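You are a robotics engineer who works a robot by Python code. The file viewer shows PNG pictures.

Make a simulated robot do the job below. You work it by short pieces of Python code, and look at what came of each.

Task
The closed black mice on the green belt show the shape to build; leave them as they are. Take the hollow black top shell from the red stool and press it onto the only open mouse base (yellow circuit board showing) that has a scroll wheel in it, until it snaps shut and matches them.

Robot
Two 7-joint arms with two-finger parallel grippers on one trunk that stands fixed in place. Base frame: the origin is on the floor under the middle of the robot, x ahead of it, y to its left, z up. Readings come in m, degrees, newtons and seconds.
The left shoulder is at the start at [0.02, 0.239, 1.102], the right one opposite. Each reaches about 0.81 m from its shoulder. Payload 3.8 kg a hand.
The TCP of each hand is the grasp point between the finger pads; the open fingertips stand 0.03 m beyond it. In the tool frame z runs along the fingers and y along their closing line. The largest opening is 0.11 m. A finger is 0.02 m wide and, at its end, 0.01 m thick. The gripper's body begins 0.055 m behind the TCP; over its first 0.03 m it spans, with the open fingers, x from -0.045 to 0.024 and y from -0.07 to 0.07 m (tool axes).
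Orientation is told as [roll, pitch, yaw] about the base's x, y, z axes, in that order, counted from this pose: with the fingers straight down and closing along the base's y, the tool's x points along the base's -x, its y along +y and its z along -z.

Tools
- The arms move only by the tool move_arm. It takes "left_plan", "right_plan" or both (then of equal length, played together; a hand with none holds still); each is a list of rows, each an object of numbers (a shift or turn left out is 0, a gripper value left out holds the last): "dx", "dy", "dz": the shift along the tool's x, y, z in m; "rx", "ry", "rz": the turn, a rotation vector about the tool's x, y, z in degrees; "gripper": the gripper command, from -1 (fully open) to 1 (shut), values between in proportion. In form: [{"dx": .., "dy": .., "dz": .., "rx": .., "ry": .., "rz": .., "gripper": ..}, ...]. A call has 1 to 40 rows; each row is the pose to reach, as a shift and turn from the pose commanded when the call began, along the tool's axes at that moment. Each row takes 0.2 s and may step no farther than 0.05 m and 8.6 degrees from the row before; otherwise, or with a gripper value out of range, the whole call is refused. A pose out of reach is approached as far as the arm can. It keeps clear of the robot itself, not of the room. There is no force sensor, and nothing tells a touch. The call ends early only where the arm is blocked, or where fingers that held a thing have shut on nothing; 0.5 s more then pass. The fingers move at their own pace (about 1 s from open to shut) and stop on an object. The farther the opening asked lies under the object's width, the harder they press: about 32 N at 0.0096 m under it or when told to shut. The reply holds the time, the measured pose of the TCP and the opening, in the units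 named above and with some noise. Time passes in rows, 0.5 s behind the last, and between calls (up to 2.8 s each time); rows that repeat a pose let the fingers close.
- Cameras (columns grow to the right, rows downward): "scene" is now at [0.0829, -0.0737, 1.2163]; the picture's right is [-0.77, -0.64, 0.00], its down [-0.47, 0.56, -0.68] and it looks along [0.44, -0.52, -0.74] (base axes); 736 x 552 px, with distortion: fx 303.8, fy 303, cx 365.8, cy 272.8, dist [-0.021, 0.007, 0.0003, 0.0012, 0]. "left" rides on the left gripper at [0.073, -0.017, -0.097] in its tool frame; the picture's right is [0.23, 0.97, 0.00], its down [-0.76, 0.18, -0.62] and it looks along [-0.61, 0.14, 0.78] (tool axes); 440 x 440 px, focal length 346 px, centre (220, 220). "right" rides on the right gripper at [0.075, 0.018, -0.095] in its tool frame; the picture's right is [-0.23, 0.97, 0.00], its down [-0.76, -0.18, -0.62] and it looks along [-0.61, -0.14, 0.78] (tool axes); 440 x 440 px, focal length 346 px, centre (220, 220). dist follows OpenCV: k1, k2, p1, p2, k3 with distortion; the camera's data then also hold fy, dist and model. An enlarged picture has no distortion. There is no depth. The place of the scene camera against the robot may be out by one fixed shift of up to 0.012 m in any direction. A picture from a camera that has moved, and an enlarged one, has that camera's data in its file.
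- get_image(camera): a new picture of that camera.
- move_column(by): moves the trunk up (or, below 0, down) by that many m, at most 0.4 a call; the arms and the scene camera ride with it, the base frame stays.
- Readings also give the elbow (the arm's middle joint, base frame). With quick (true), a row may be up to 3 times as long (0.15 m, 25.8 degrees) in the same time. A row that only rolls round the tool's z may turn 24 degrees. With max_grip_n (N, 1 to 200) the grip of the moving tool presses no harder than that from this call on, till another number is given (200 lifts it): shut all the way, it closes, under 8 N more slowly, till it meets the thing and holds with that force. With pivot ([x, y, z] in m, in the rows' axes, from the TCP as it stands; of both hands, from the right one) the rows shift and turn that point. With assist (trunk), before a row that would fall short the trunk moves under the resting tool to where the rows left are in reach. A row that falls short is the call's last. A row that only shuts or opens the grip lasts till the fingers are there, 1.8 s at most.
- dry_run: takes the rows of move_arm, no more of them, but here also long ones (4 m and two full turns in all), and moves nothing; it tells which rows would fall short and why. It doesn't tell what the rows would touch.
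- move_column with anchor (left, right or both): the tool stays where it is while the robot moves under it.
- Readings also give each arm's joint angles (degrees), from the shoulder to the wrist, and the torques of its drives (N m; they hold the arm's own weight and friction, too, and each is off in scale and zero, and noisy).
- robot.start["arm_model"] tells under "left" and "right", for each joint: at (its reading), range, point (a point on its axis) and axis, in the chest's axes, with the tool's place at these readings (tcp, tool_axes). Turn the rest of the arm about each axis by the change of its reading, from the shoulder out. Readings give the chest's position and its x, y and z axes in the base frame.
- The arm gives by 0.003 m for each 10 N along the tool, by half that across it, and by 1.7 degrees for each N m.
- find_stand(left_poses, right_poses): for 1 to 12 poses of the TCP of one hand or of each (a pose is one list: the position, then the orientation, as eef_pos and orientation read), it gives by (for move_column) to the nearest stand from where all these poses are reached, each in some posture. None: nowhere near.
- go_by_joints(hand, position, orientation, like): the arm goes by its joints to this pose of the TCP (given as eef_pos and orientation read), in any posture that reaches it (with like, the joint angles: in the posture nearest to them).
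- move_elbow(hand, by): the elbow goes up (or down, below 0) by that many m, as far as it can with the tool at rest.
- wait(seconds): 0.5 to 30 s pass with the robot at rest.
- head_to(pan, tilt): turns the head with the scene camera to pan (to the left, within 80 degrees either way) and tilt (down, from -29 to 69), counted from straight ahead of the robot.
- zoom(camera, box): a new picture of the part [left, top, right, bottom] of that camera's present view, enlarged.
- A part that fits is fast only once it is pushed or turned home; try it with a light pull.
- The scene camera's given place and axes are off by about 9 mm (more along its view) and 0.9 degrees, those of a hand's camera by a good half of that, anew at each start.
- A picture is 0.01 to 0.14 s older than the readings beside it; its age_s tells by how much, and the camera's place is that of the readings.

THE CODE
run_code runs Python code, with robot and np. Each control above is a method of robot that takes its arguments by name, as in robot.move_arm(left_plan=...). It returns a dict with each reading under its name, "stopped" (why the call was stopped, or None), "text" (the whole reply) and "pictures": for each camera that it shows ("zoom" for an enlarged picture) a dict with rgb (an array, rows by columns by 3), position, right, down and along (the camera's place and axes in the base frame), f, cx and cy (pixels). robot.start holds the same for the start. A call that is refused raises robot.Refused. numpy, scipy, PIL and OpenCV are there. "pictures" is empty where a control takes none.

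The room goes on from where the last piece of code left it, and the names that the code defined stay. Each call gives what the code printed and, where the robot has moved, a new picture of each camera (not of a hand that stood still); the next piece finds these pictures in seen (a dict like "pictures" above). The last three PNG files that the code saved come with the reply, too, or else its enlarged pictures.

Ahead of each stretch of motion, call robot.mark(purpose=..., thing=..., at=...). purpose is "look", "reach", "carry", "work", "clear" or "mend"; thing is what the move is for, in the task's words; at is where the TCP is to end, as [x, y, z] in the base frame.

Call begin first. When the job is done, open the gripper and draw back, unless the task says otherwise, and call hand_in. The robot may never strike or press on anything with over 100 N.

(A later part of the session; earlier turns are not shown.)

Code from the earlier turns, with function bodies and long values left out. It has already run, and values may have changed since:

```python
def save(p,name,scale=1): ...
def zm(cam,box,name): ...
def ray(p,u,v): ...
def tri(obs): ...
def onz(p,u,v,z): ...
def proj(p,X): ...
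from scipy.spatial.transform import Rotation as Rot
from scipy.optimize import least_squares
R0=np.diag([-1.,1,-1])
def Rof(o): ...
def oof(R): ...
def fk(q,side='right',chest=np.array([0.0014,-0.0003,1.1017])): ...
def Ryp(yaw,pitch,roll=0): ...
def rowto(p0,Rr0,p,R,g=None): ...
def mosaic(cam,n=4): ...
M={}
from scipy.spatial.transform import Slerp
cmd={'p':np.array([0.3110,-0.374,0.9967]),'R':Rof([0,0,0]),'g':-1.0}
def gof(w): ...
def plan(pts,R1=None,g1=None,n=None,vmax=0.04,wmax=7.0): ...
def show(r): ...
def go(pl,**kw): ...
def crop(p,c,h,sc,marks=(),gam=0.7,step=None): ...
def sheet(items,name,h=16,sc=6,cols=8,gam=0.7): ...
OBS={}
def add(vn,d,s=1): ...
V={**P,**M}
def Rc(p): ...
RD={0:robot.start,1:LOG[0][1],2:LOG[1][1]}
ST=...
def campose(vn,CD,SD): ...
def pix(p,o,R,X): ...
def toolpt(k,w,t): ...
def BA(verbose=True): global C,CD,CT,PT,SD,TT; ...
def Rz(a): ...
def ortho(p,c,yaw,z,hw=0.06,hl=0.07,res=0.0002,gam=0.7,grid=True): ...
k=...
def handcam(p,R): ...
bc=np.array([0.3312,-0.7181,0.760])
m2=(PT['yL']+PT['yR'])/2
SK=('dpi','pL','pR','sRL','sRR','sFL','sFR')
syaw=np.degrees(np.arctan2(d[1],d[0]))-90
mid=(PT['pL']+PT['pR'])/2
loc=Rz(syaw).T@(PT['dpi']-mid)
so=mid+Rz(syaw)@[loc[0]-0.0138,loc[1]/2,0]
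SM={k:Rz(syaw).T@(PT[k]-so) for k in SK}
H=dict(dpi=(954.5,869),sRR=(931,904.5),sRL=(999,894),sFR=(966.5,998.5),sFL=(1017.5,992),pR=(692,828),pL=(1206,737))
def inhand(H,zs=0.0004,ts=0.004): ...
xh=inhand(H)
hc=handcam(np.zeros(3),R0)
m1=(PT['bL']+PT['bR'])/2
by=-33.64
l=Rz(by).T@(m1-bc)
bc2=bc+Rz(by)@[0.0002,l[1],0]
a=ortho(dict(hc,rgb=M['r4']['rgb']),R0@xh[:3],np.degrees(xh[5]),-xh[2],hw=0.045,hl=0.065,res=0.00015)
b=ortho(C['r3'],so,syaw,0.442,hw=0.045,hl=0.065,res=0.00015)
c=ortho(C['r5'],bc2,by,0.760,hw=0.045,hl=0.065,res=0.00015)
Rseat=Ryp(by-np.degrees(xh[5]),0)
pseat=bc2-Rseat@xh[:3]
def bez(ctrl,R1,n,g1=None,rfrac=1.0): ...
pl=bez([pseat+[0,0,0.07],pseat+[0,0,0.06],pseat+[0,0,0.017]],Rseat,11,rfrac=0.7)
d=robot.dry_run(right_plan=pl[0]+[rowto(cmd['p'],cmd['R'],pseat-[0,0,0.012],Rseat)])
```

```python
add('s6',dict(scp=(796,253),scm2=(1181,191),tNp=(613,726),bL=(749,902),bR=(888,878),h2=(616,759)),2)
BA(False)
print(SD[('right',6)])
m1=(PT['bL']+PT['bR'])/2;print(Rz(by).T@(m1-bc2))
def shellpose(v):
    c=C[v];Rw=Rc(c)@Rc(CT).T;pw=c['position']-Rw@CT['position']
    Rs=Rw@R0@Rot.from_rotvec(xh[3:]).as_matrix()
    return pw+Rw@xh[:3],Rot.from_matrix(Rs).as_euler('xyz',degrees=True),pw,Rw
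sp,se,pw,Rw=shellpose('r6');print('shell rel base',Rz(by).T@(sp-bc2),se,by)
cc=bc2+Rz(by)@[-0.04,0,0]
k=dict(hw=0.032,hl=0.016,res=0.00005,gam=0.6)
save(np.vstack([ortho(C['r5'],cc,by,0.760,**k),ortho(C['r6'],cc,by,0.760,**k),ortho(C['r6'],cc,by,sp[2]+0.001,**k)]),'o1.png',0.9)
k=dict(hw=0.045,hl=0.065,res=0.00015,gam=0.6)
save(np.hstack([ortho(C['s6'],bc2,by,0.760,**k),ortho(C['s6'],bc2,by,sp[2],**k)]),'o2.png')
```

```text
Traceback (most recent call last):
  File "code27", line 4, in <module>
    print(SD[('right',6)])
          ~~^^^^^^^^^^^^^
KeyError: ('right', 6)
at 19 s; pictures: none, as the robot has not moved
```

```python
m1=(PT['bL']+PT['bR'])/2;print(Rz(by).T@(m1-bc2))
def shellpose(v):
    c=C[v];Rw=Rc(c)@Rc(CT).T;pw=c['position']-Rw@CT['position']
    Rs=Rw@R0@Rot.from_rotvec(xh[3:]).as_matrix()
    return pw+Rw@xh[:3],Rot.from_matrix(Rs).as_euler('xyz',degrees=True),pw,Rw
xh=inhand(H)
sp,se,pw,Rw=shellpose('r6');print('shell rel base',Rz(by).T@(sp-bc2),se,by)
cc=bc2+Rz(by)@[-0.04,0,0]
k=dict(hw=0.032,hl=0.016,res=0.00005,gam=0.6)
save(np.vstack([ortho(C['r5'],cc,by,0.760,**k),ortho(C['r6'],cc,by,0.760,**k),ortho(C['r6'],cc,by,sp[2]+0.001,**k)]),'o1.png',0.9)
k=dict(hw=0.045,hl=0.065,res=0.00015,gam=0.6)
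save(np.hstack([ortho(C['s6'],bc2,by,0.760,**k),ortho(C['s6'],bc2,by,sp[2],**k)]),'o2.png')
```

```text
[-0.0375  0.     -0.0004]
[ 0.0006 -0.0001  0.0348] [ 0.0208  0.1386 -0.7426] 5.357627440227423
shell rel base [ 0.0015 -0.0004  0.0164] [ -0.2403   0.1246 -33.7103] -33.64
at 19 s; pictures: o1.png, o2.png
```

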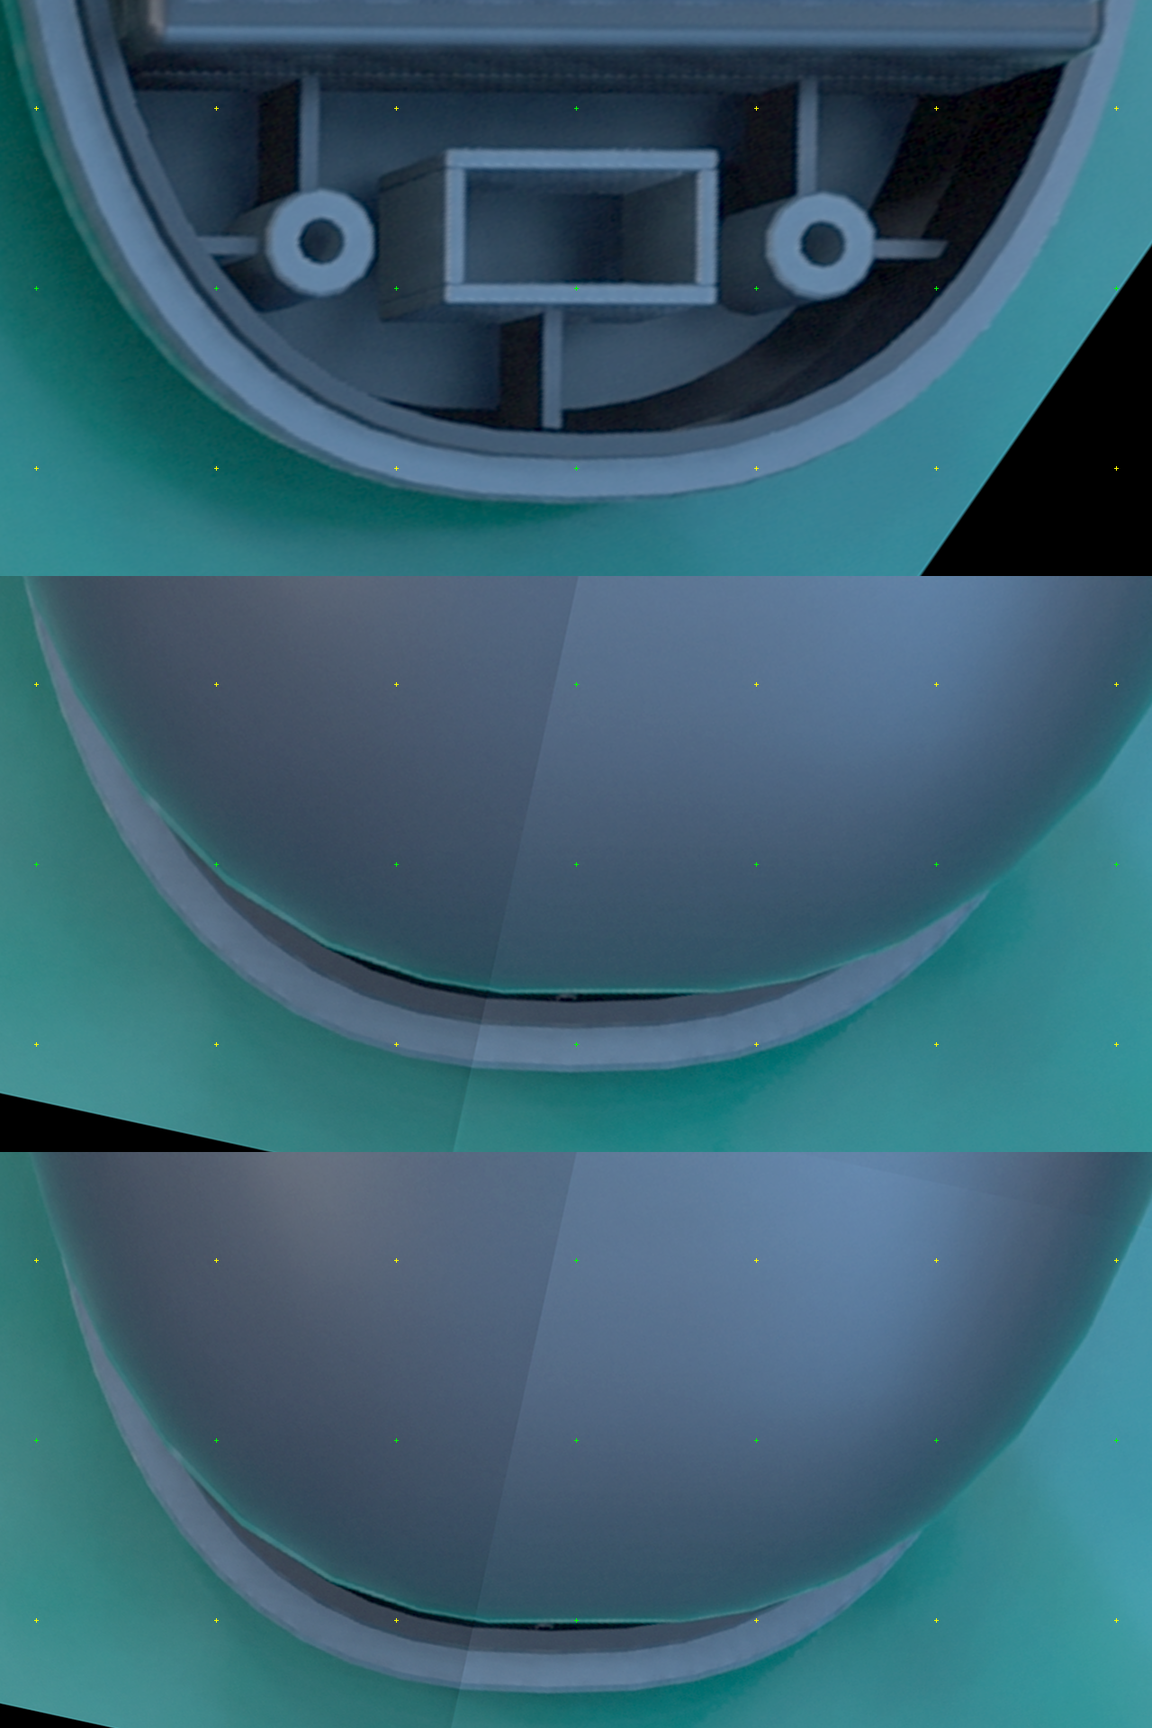

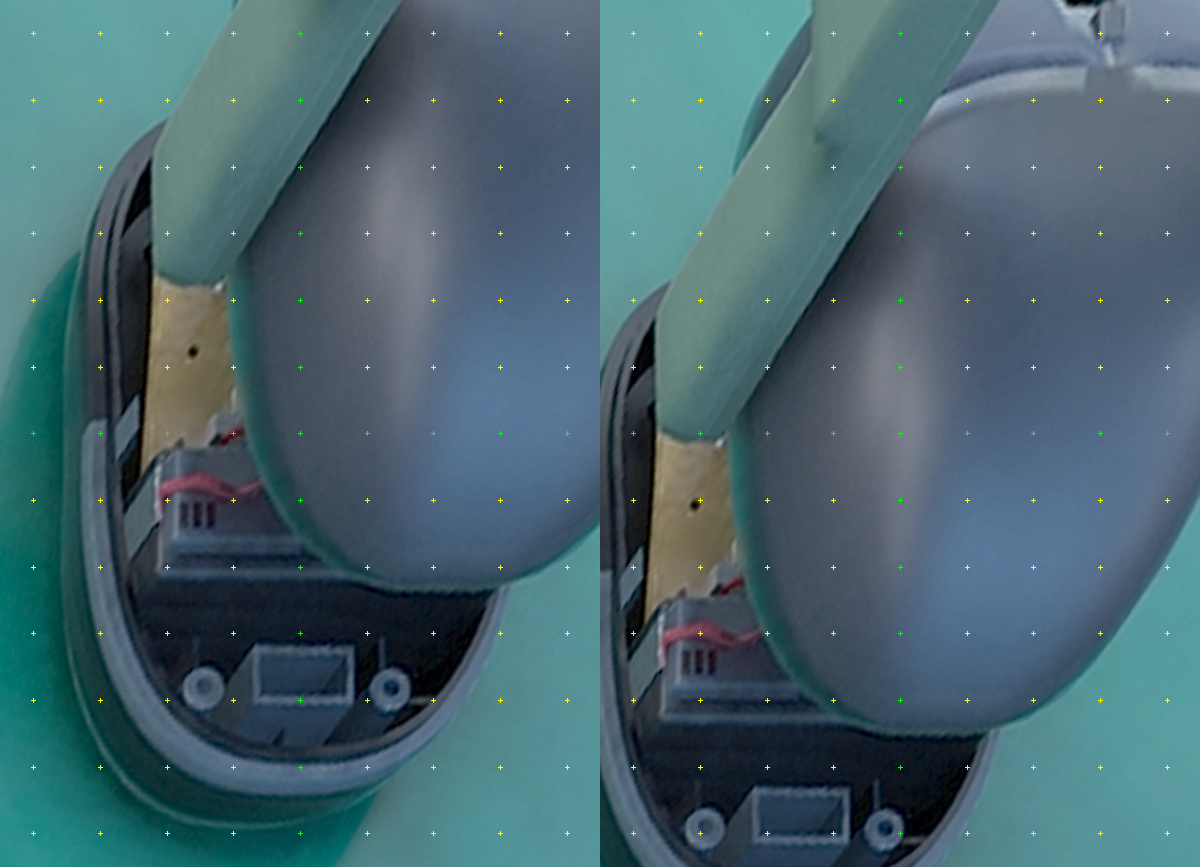

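```python
V['sample6']=zm('scene',[370,132,434,180],'sample6');ST['sample6']=('scene',6)
def gsave(p,name,sc=2,gam=0.65): save((255*(p['rgb']/255.)**gam).astype(np.uint8),name,sc)
gsave(V['sample6'],'a.png');gsave(V['sample2'],'b.png')
V['b6']=zm('scene',[420,160,490,212],'b6');ST['b6']=('scene',6);gsave(V['b6'],'c.png')
```

```text
sample6 {'position': array([ 0.0829, -0.0737,  1.1866]), 'right': array([-0.7653, -0.6437, -0.0001]), 'down': array([-0.4732,  0.5627, -0.6778]), 'along': array([ 0.4363, -0.5187, -0.7352]), 'f': 3433.9, 'cx': -42.6, 'cy': 1604.0, 'age_s': 0.026, 'rgb': (550, 736, 3)}
b6 {'position': array([ 0.0829, -0.0737,  1.1866]), 'right': array([-0.7653, -0.6437, -0.0001]), 'down': array([-0.4732,  0.5627, -0.6778]), 'along': array([ 0.4363, -0.5187, -0.7352]), 'f': 3173.1, 'cx': -567.0, 'cy': 1187.8, 'age_s': 0.026, 'rgb': (550, 736, 3)}
at 19 s; pictures: b.png, b6.png, c.png
```

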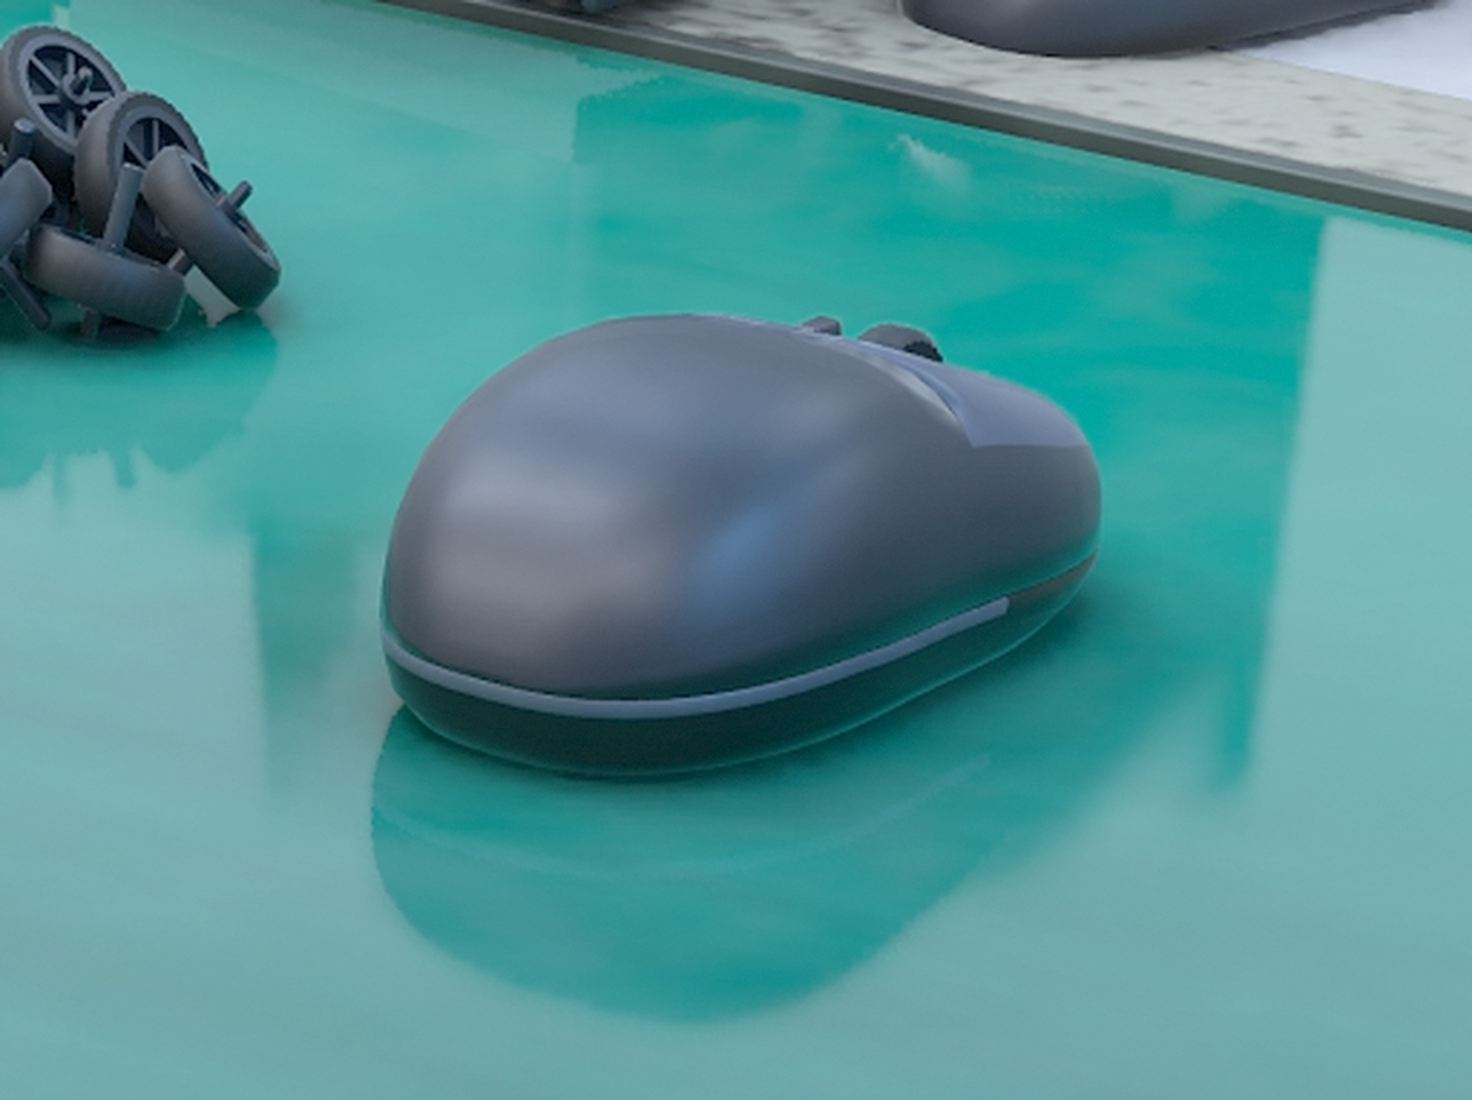

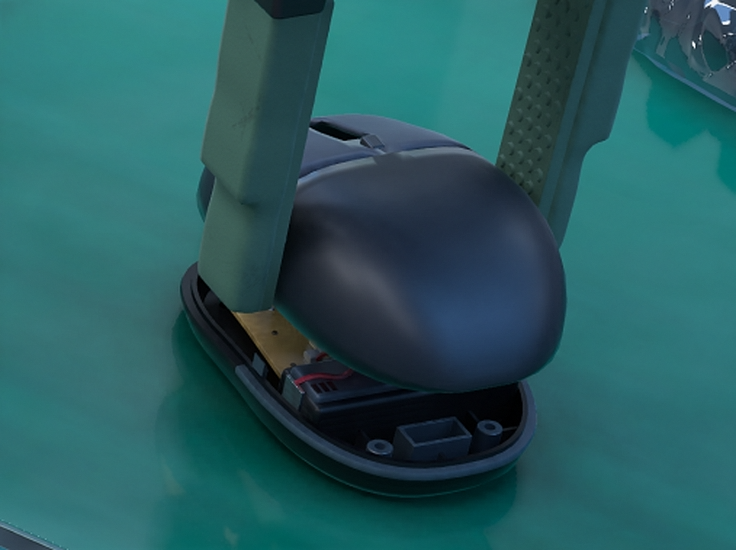

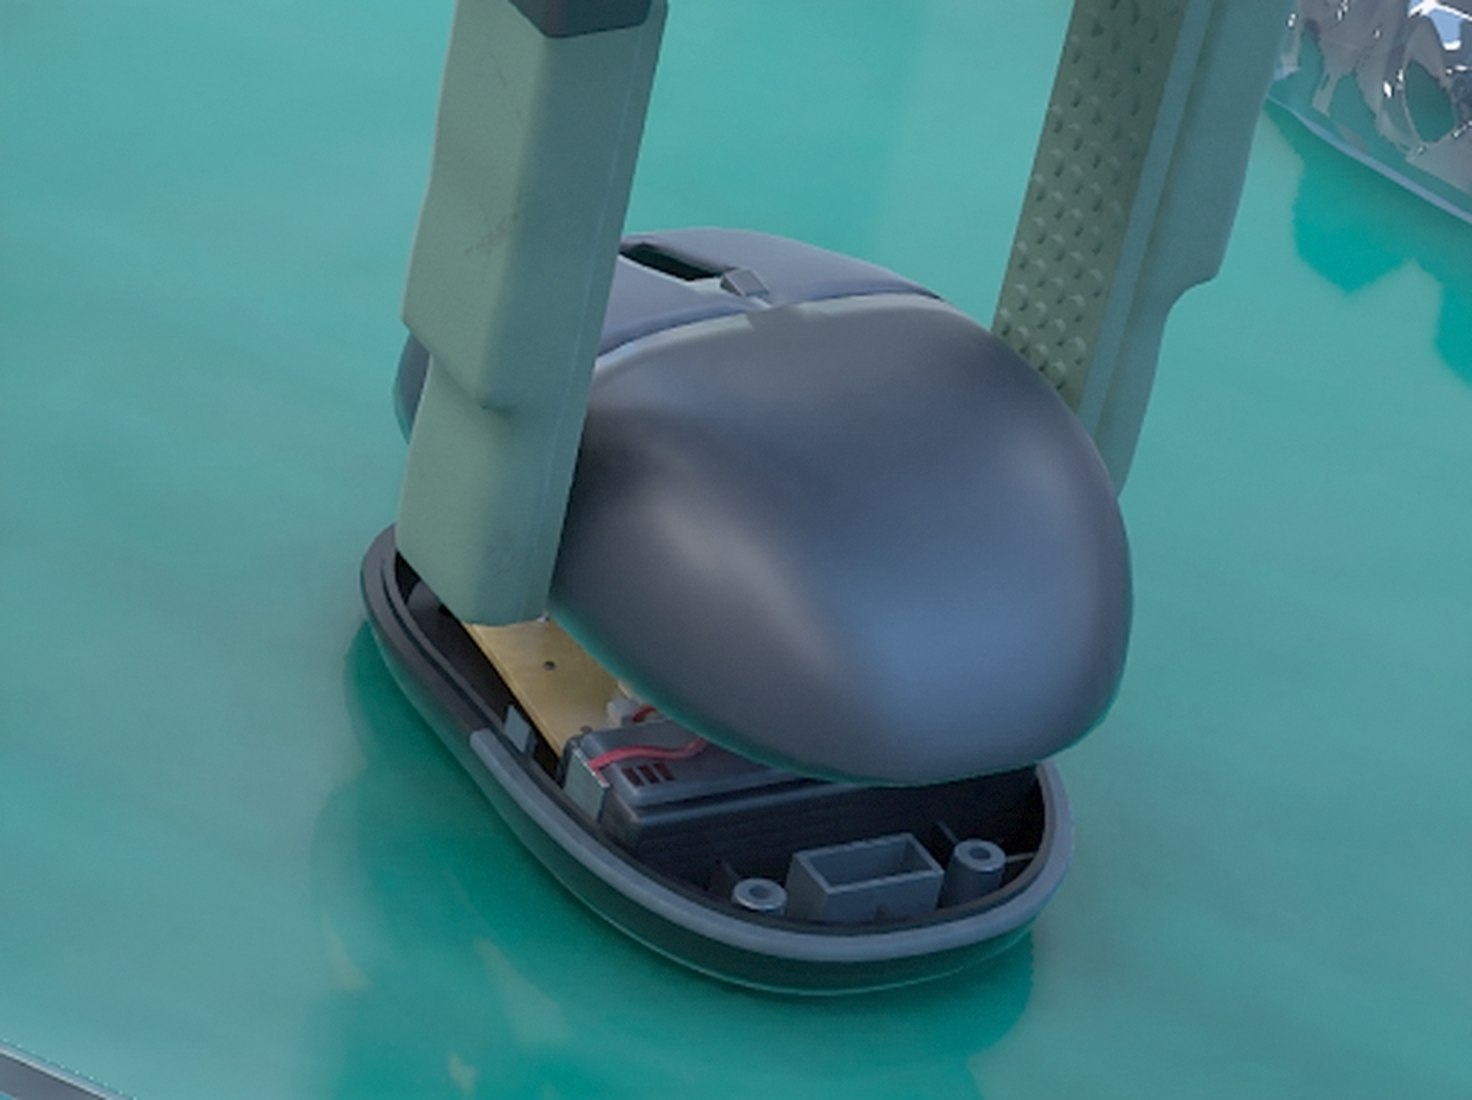

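```python
BA(False)
sp,se,pw,Rw=shellpose('r6');Rs=Rot.from_euler('xyz',se,degrees=True).as_matrix()
print('held dpi pred',proj(C['b6'],sp+Rs@SM['dpi'])*2,'seen (746,280)', sp+Rs@SM['dpi'],pw)
print('dpi',tri([(C['sample2'],822/2,322/2),(C['sample'],502,283)]))
print('pR',tri([(C['sample2'],970/2,445/2),(C['sample'],557,337),(C['s6'],160/2,234/2)]))
print('band end',tri([(C['sample2'],1007/2,598/2),(C['s6'],181/2,306/2)]))
gsave(V['sample6'],'a.png')
```

```text
held dpi pred [[738.2502 290.9215]] seen (746,280) [ 0.3446 -0.7261  0.8047] [ 0.3336 -0.7186  0.8111]
dpi (array([ 0.5499, -0.8125,  0.7838]), [0.0001, 0.0001])
pR (array([ 0.5217, -0.8045,  0.7772]), [0.0001, 0.0001, 0.0001])
band end (array([ 0.5176, -0.81  ,  0.76  ]), [0.0, 0.0])
at 19 s; pictures: a.png
```

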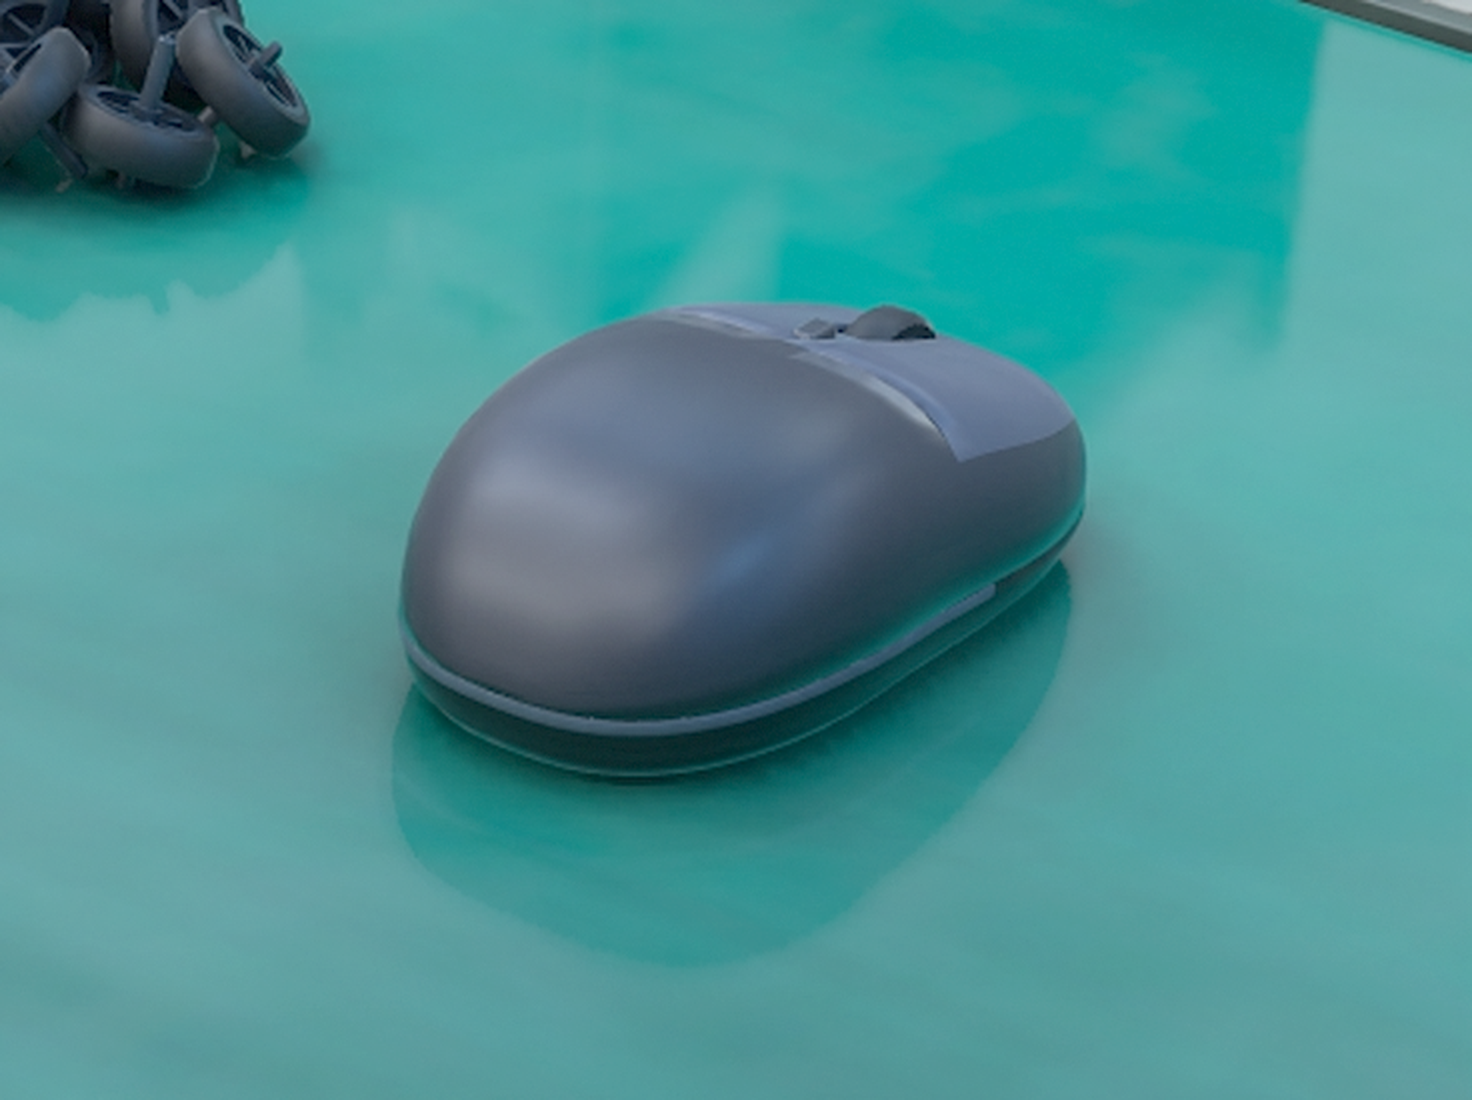

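```python
corr=Rz(by)@[-0.0010,0.0008,0]
pt=cmd['p']+corr+[0,0,-0.0205]
pl=bez([cmd['p']+corr+[0,0,-0.002],cmd['p']+corr+[0,0,-0.008],pt],cmd['R'],7)
robot.mark(purpose='work',thing='press the top shell onto the open mouse base with the scroll wheel',at=[0.3325,-0.7172,0.791])
r=go(pl);RD[7]=r
def look(i):
    M['r%d'%i],_=mosaic('right');V['r%d'%i]=M['r%d'%i];ST['r%d'%i]=('right',i)
    V['b%d'%i]=robot.zoom(camera='scene',box=[420,160,490,212])['pictures']['zoom'];ST['b%d'%i]=('scene',i)
    save(M['r%d'%i]['rgb'][:1200],'r.png');gsave(V['b%d'%i],'c.png')
look(7)
print('seated dpi expected at',proj(C['b6'],np.r_[bc2[:2],0.756]+Rz(by)@SM['dpi'])*2)
```

```text
stopped None
clock 21.1
right_eef_pos [0.3318, -0.7165, 0.7914]
right_orientation [-0.2, 0.0, -33.0]
right_opening 0.0632
right_joint angles [44.6, 80.2, -51.4, 54.5, 87.8, -80.9, 5.0]
right_joint torques [7.94, 12.73, 6.89, 0.55, 0.01, 0.11, -0.07]
right_elbow [0.0838, -0.5509, 1.0294]
chest position [-0.0002, -0.0007, 1.0716]
trunk travel left (down, up) [-0.168, 0.402]
cmd [ 0.3321 -0.7164  0.7912] [  0.       0.     -32.8963]
seated dpi expected at [[706.3149 456.5075]]
at 21 s; pictures: scene, right, r.png, c.png
```

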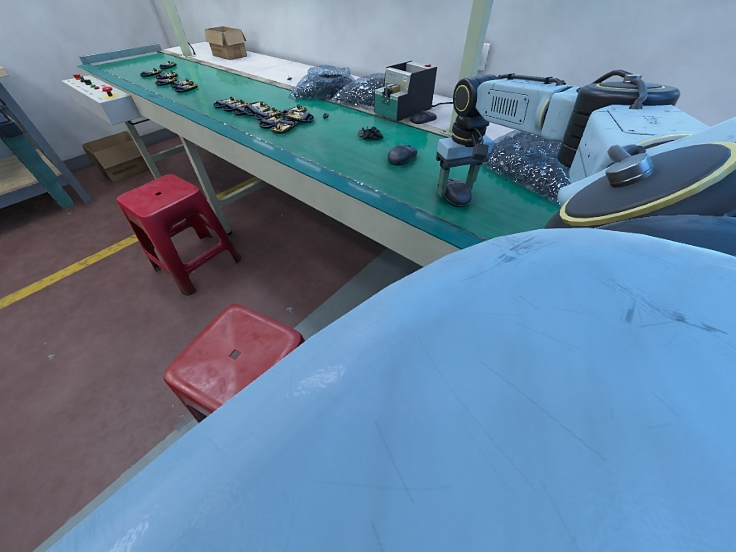

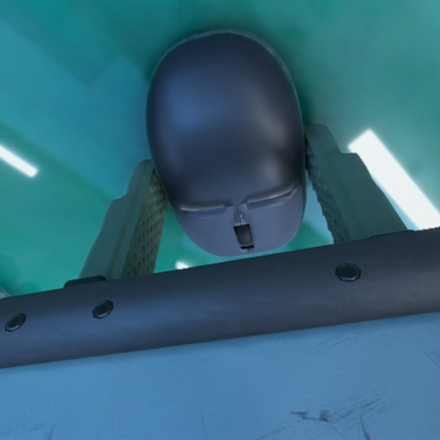

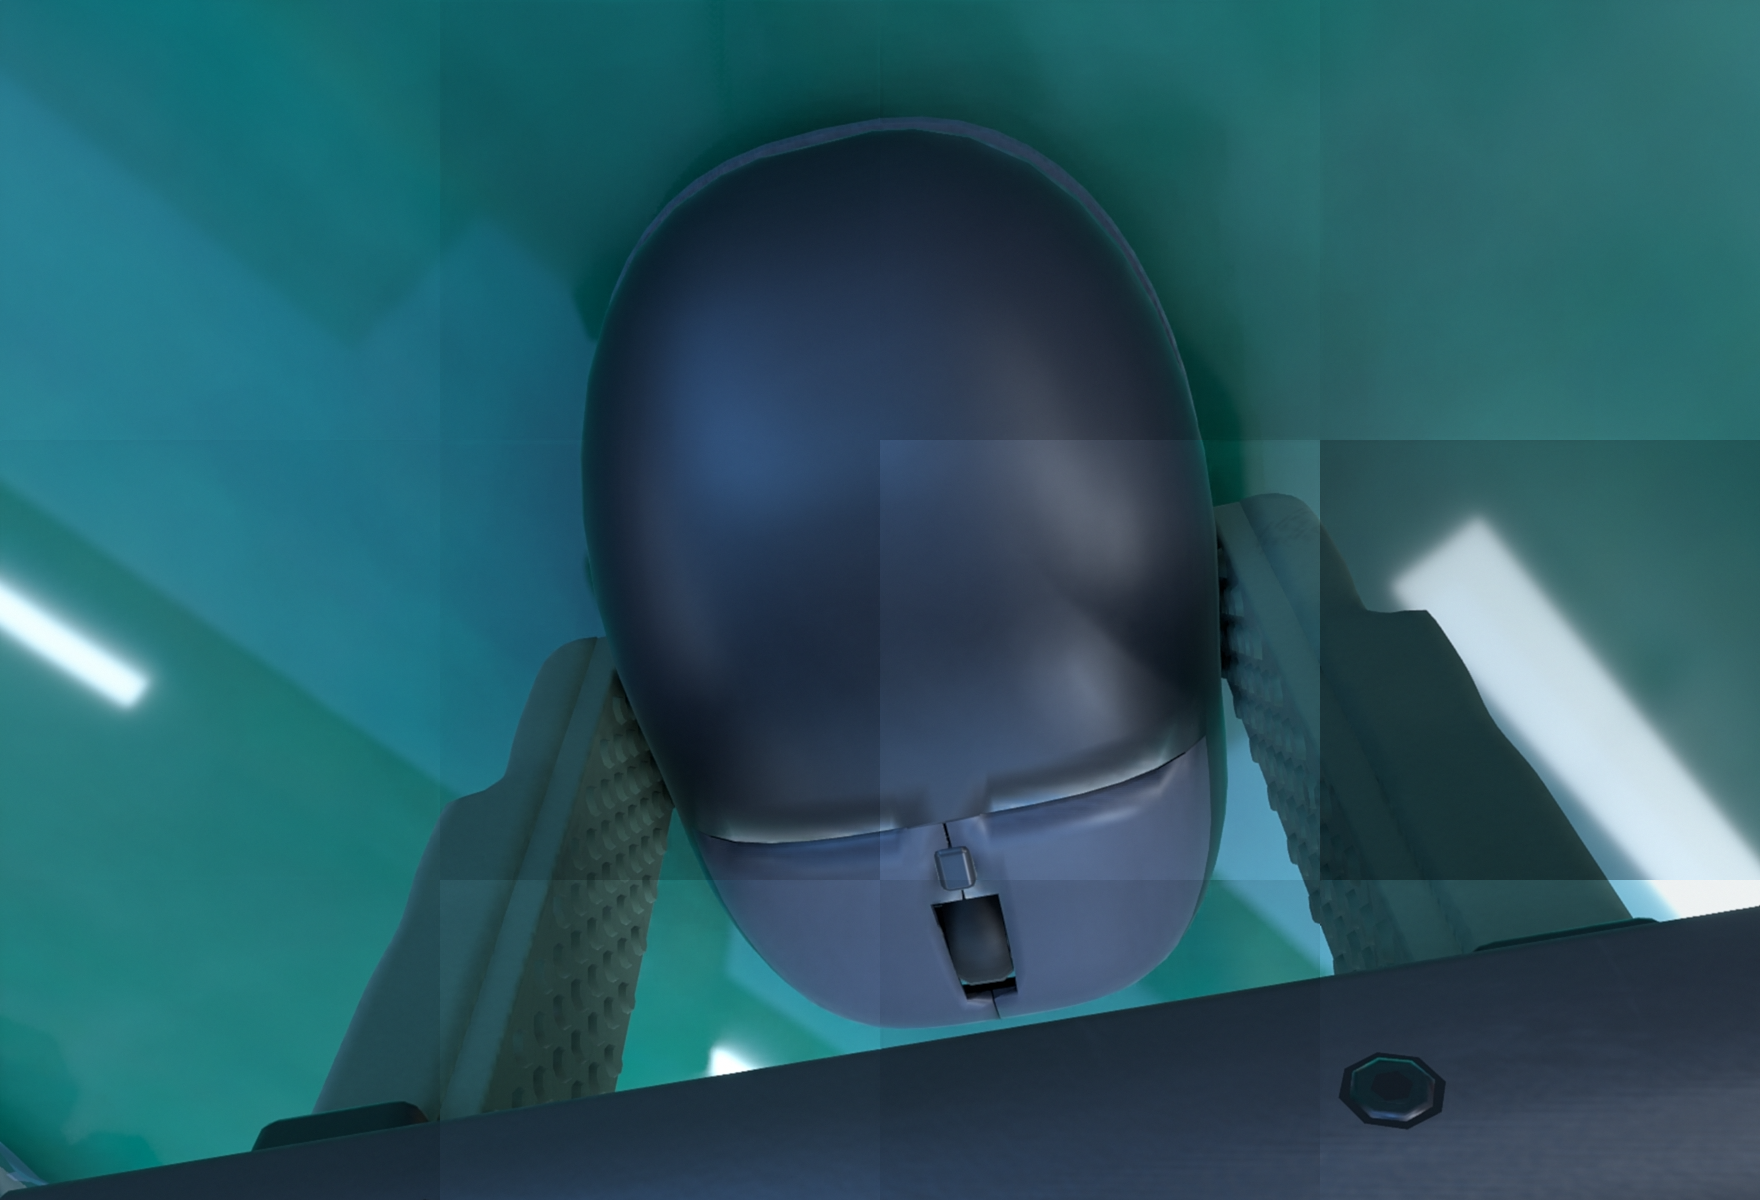

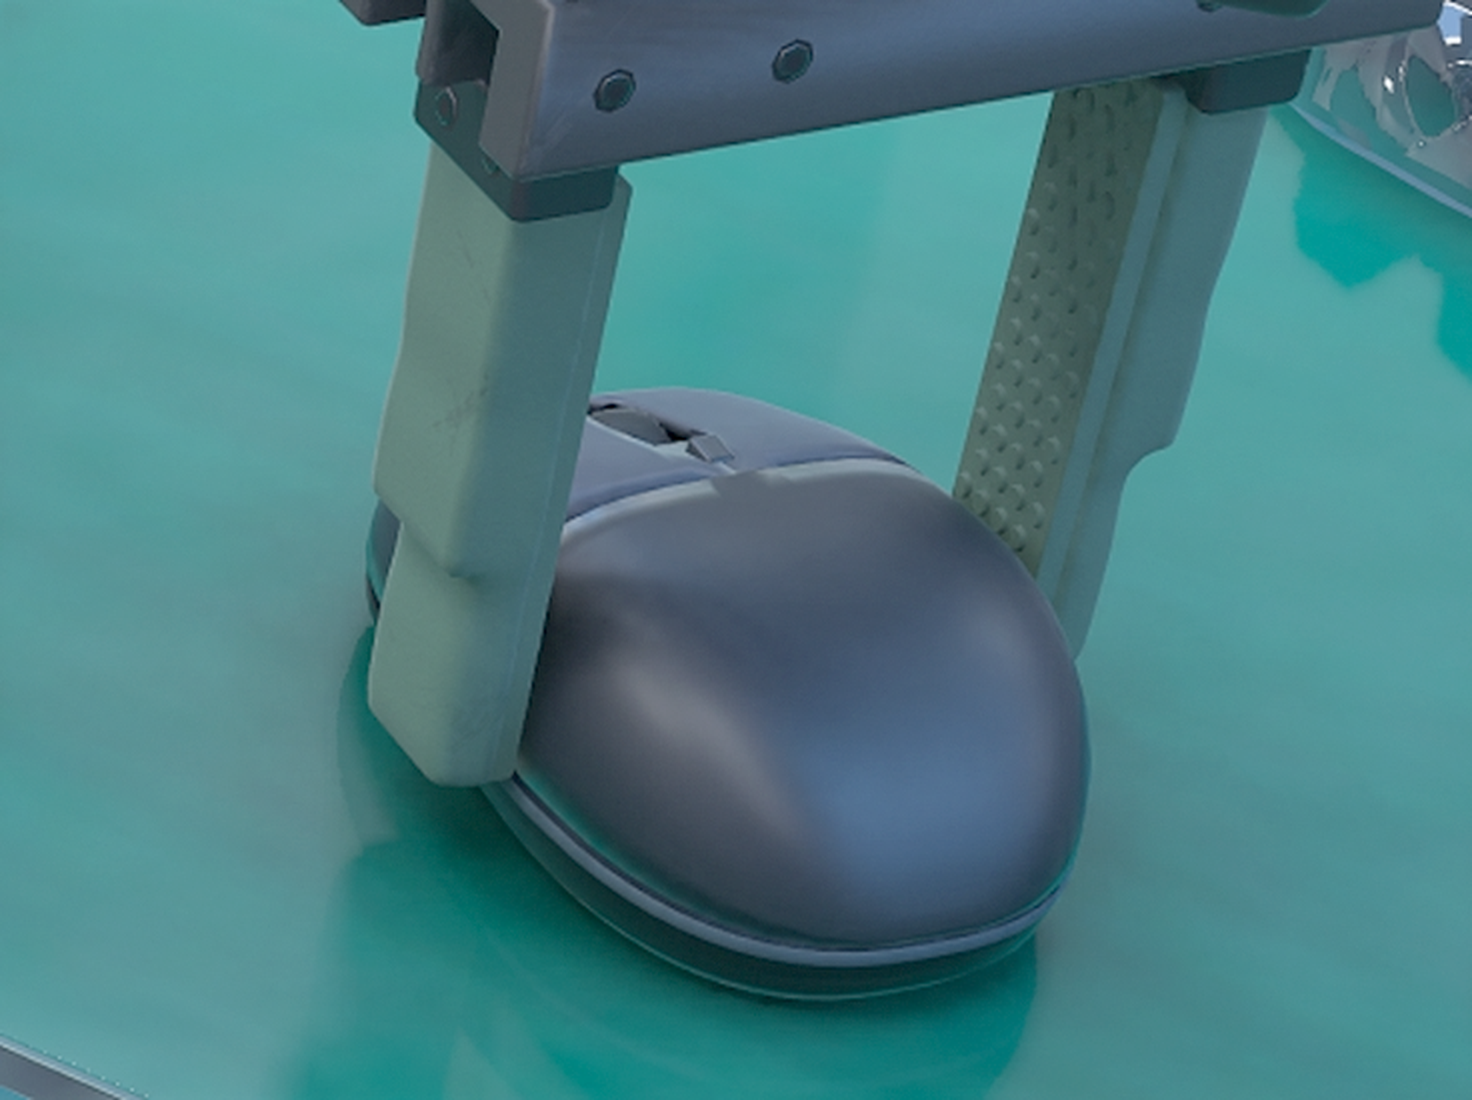

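```python
def force(r,r0):
    q=np.array(r['right_joint angles']);J=np.zeros((3,7));p=fk(q)[0]
    for i in range(7):
        qq=q.copy();qq[i]+=0.01;J[:,i]=(fk(qq)[0]-p)/np.radians(0.01)
    dt=np.array(r['right_joint torques'])-r0['right_joint torques']
    return np.linalg.lstsq(J.T,dt,rcond=None)[0]
robot.mark(purpose='work',thing='press the top shell onto the open mouse base until it snaps shut',at=[0.3321,-0.7164,0.790])
pl=plan([cmd['p']+[0,0,-0.0085]],n=5)
r=go(pl);RD[8]=r
print('force',force(RD[7],RD[6]),force(r,RD[6]))
look(8)
```

```text
stopped None
clock 22.1
right_eef_pos [0.3317, -0.7165, 0.7909]
right_orientation [-0.1, -0.1, -33.1]
right_opening 0.0632
right_joint angles [44.3, 80.1, -51.2, 54.1, 88.0, -80.6, 4.7]
right_joint torques [2.8, 7.77, 2.78, 0.19, -0.05, 0.33, -0.06]
right_elbow [0.087, -0.5525, 1.029]
chest position [0.0002, 0.0016, 1.0715]
trunk travel left (down, up) [-0.168, 0.402]
cmd [ 0.3321 -0.7164  0.7827] [  0.       0.     -32.8963]
force [ 1.8368 -0.8538 -0.6584] [  1.7439  -2.0556 -16.8981]
at 22 s; pictures: scene, r.png, c.png
```

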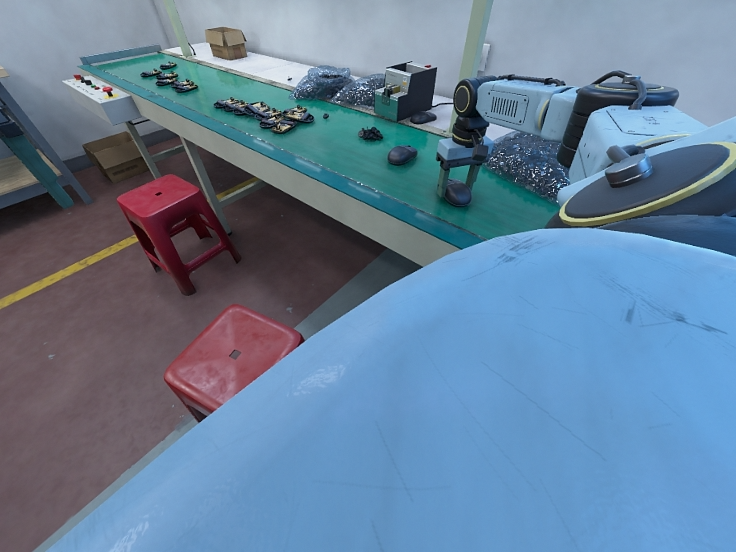

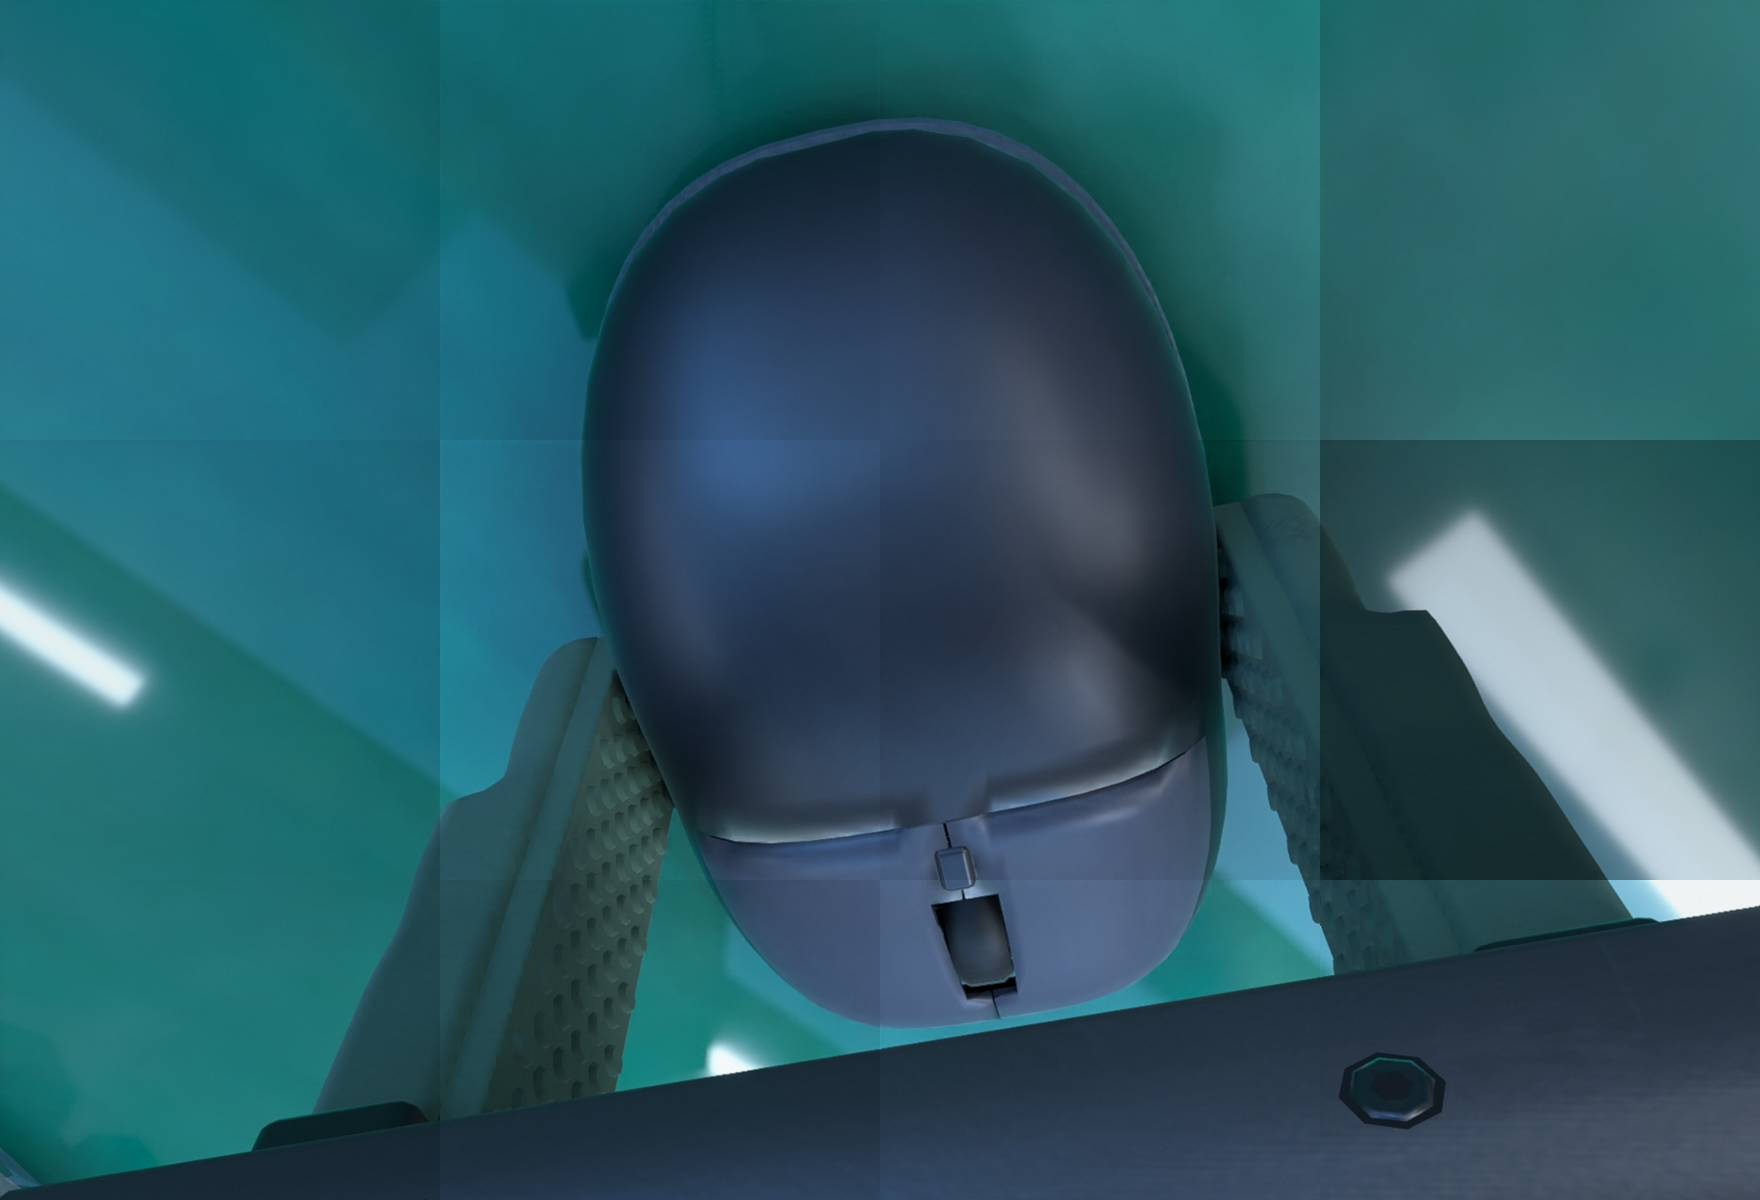

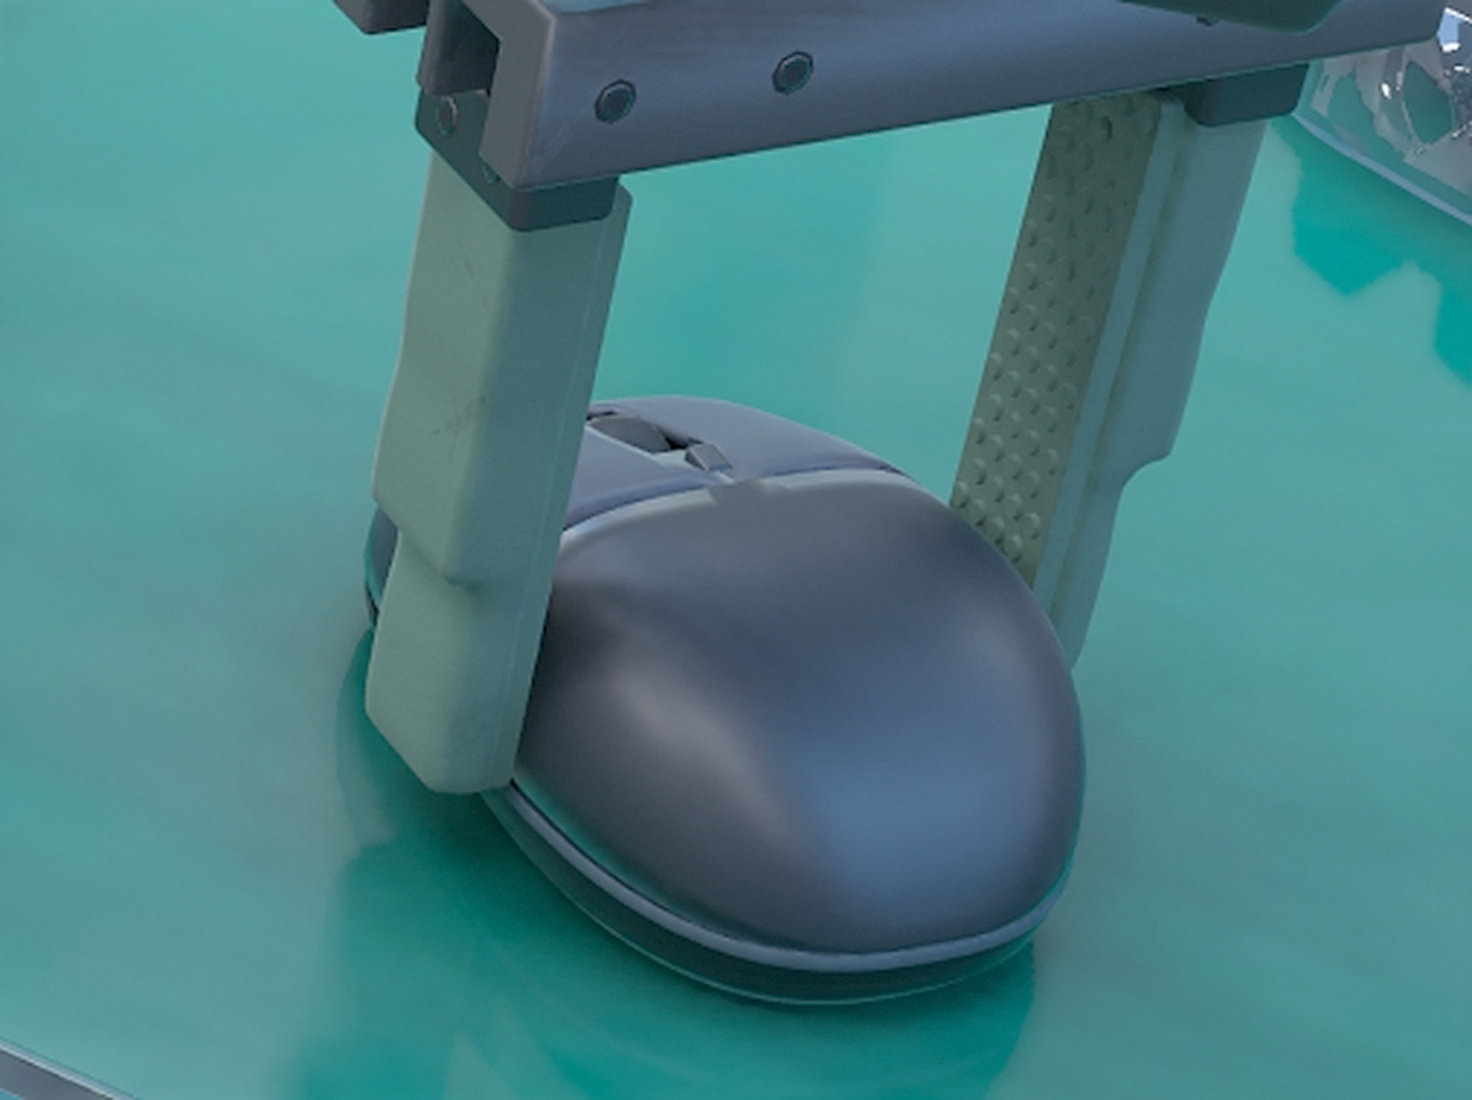

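```python
robot.mark(purpose='work',thing='press the top shell onto the open mouse base until it snaps shut',at=[0.3321,-0.7164,0.790])
pl=plan([cmd['p']+[0,0,-0.0055]],n=3)
r=go(pl);RD[9]=r
print('force',force(r,RD[6]))
look(9)
gm=lambda a:(255*(a/255.)**0.6).astype(np.uint8)
save(np.vstack([np.hstack([gm(M['r%d'%i]['rgb'][830:1030,880:1080]) for i in (7,8,9)]),np.hstack([gm(M['r%d'%i]['rgb'][90:190,880:1080]) for i in (7,8,9)])]),'r.png',3)
```

```text
stopped None
clock 23.0
right_eef_pos [0.3311, -0.7169, 0.7902]
right_orientation [0.0, -0.1, -33.1]
right_opening 0.0637
right_joint angles [44.5, 79.6, -51.0, 53.3, 87.8, -80.8, 4.3]
right_joint torques [0.66, 3.19, 0.58, 0.38, -0.01, 0.99, -0.03]
right_elbow [0.0884, -0.5507, 1.0253]
chest position [-0.0011, 0.0025, 1.0721]
trunk travel left (down, up) [-0.168, 0.402]
cmd [ 0.3321 -0.7164  0.7772] [  0.       0.     -32.8963]
force [  5.5119  -3.3291 -28.048 ]
at 23 s; pictures: scene, c.png, r.png
```

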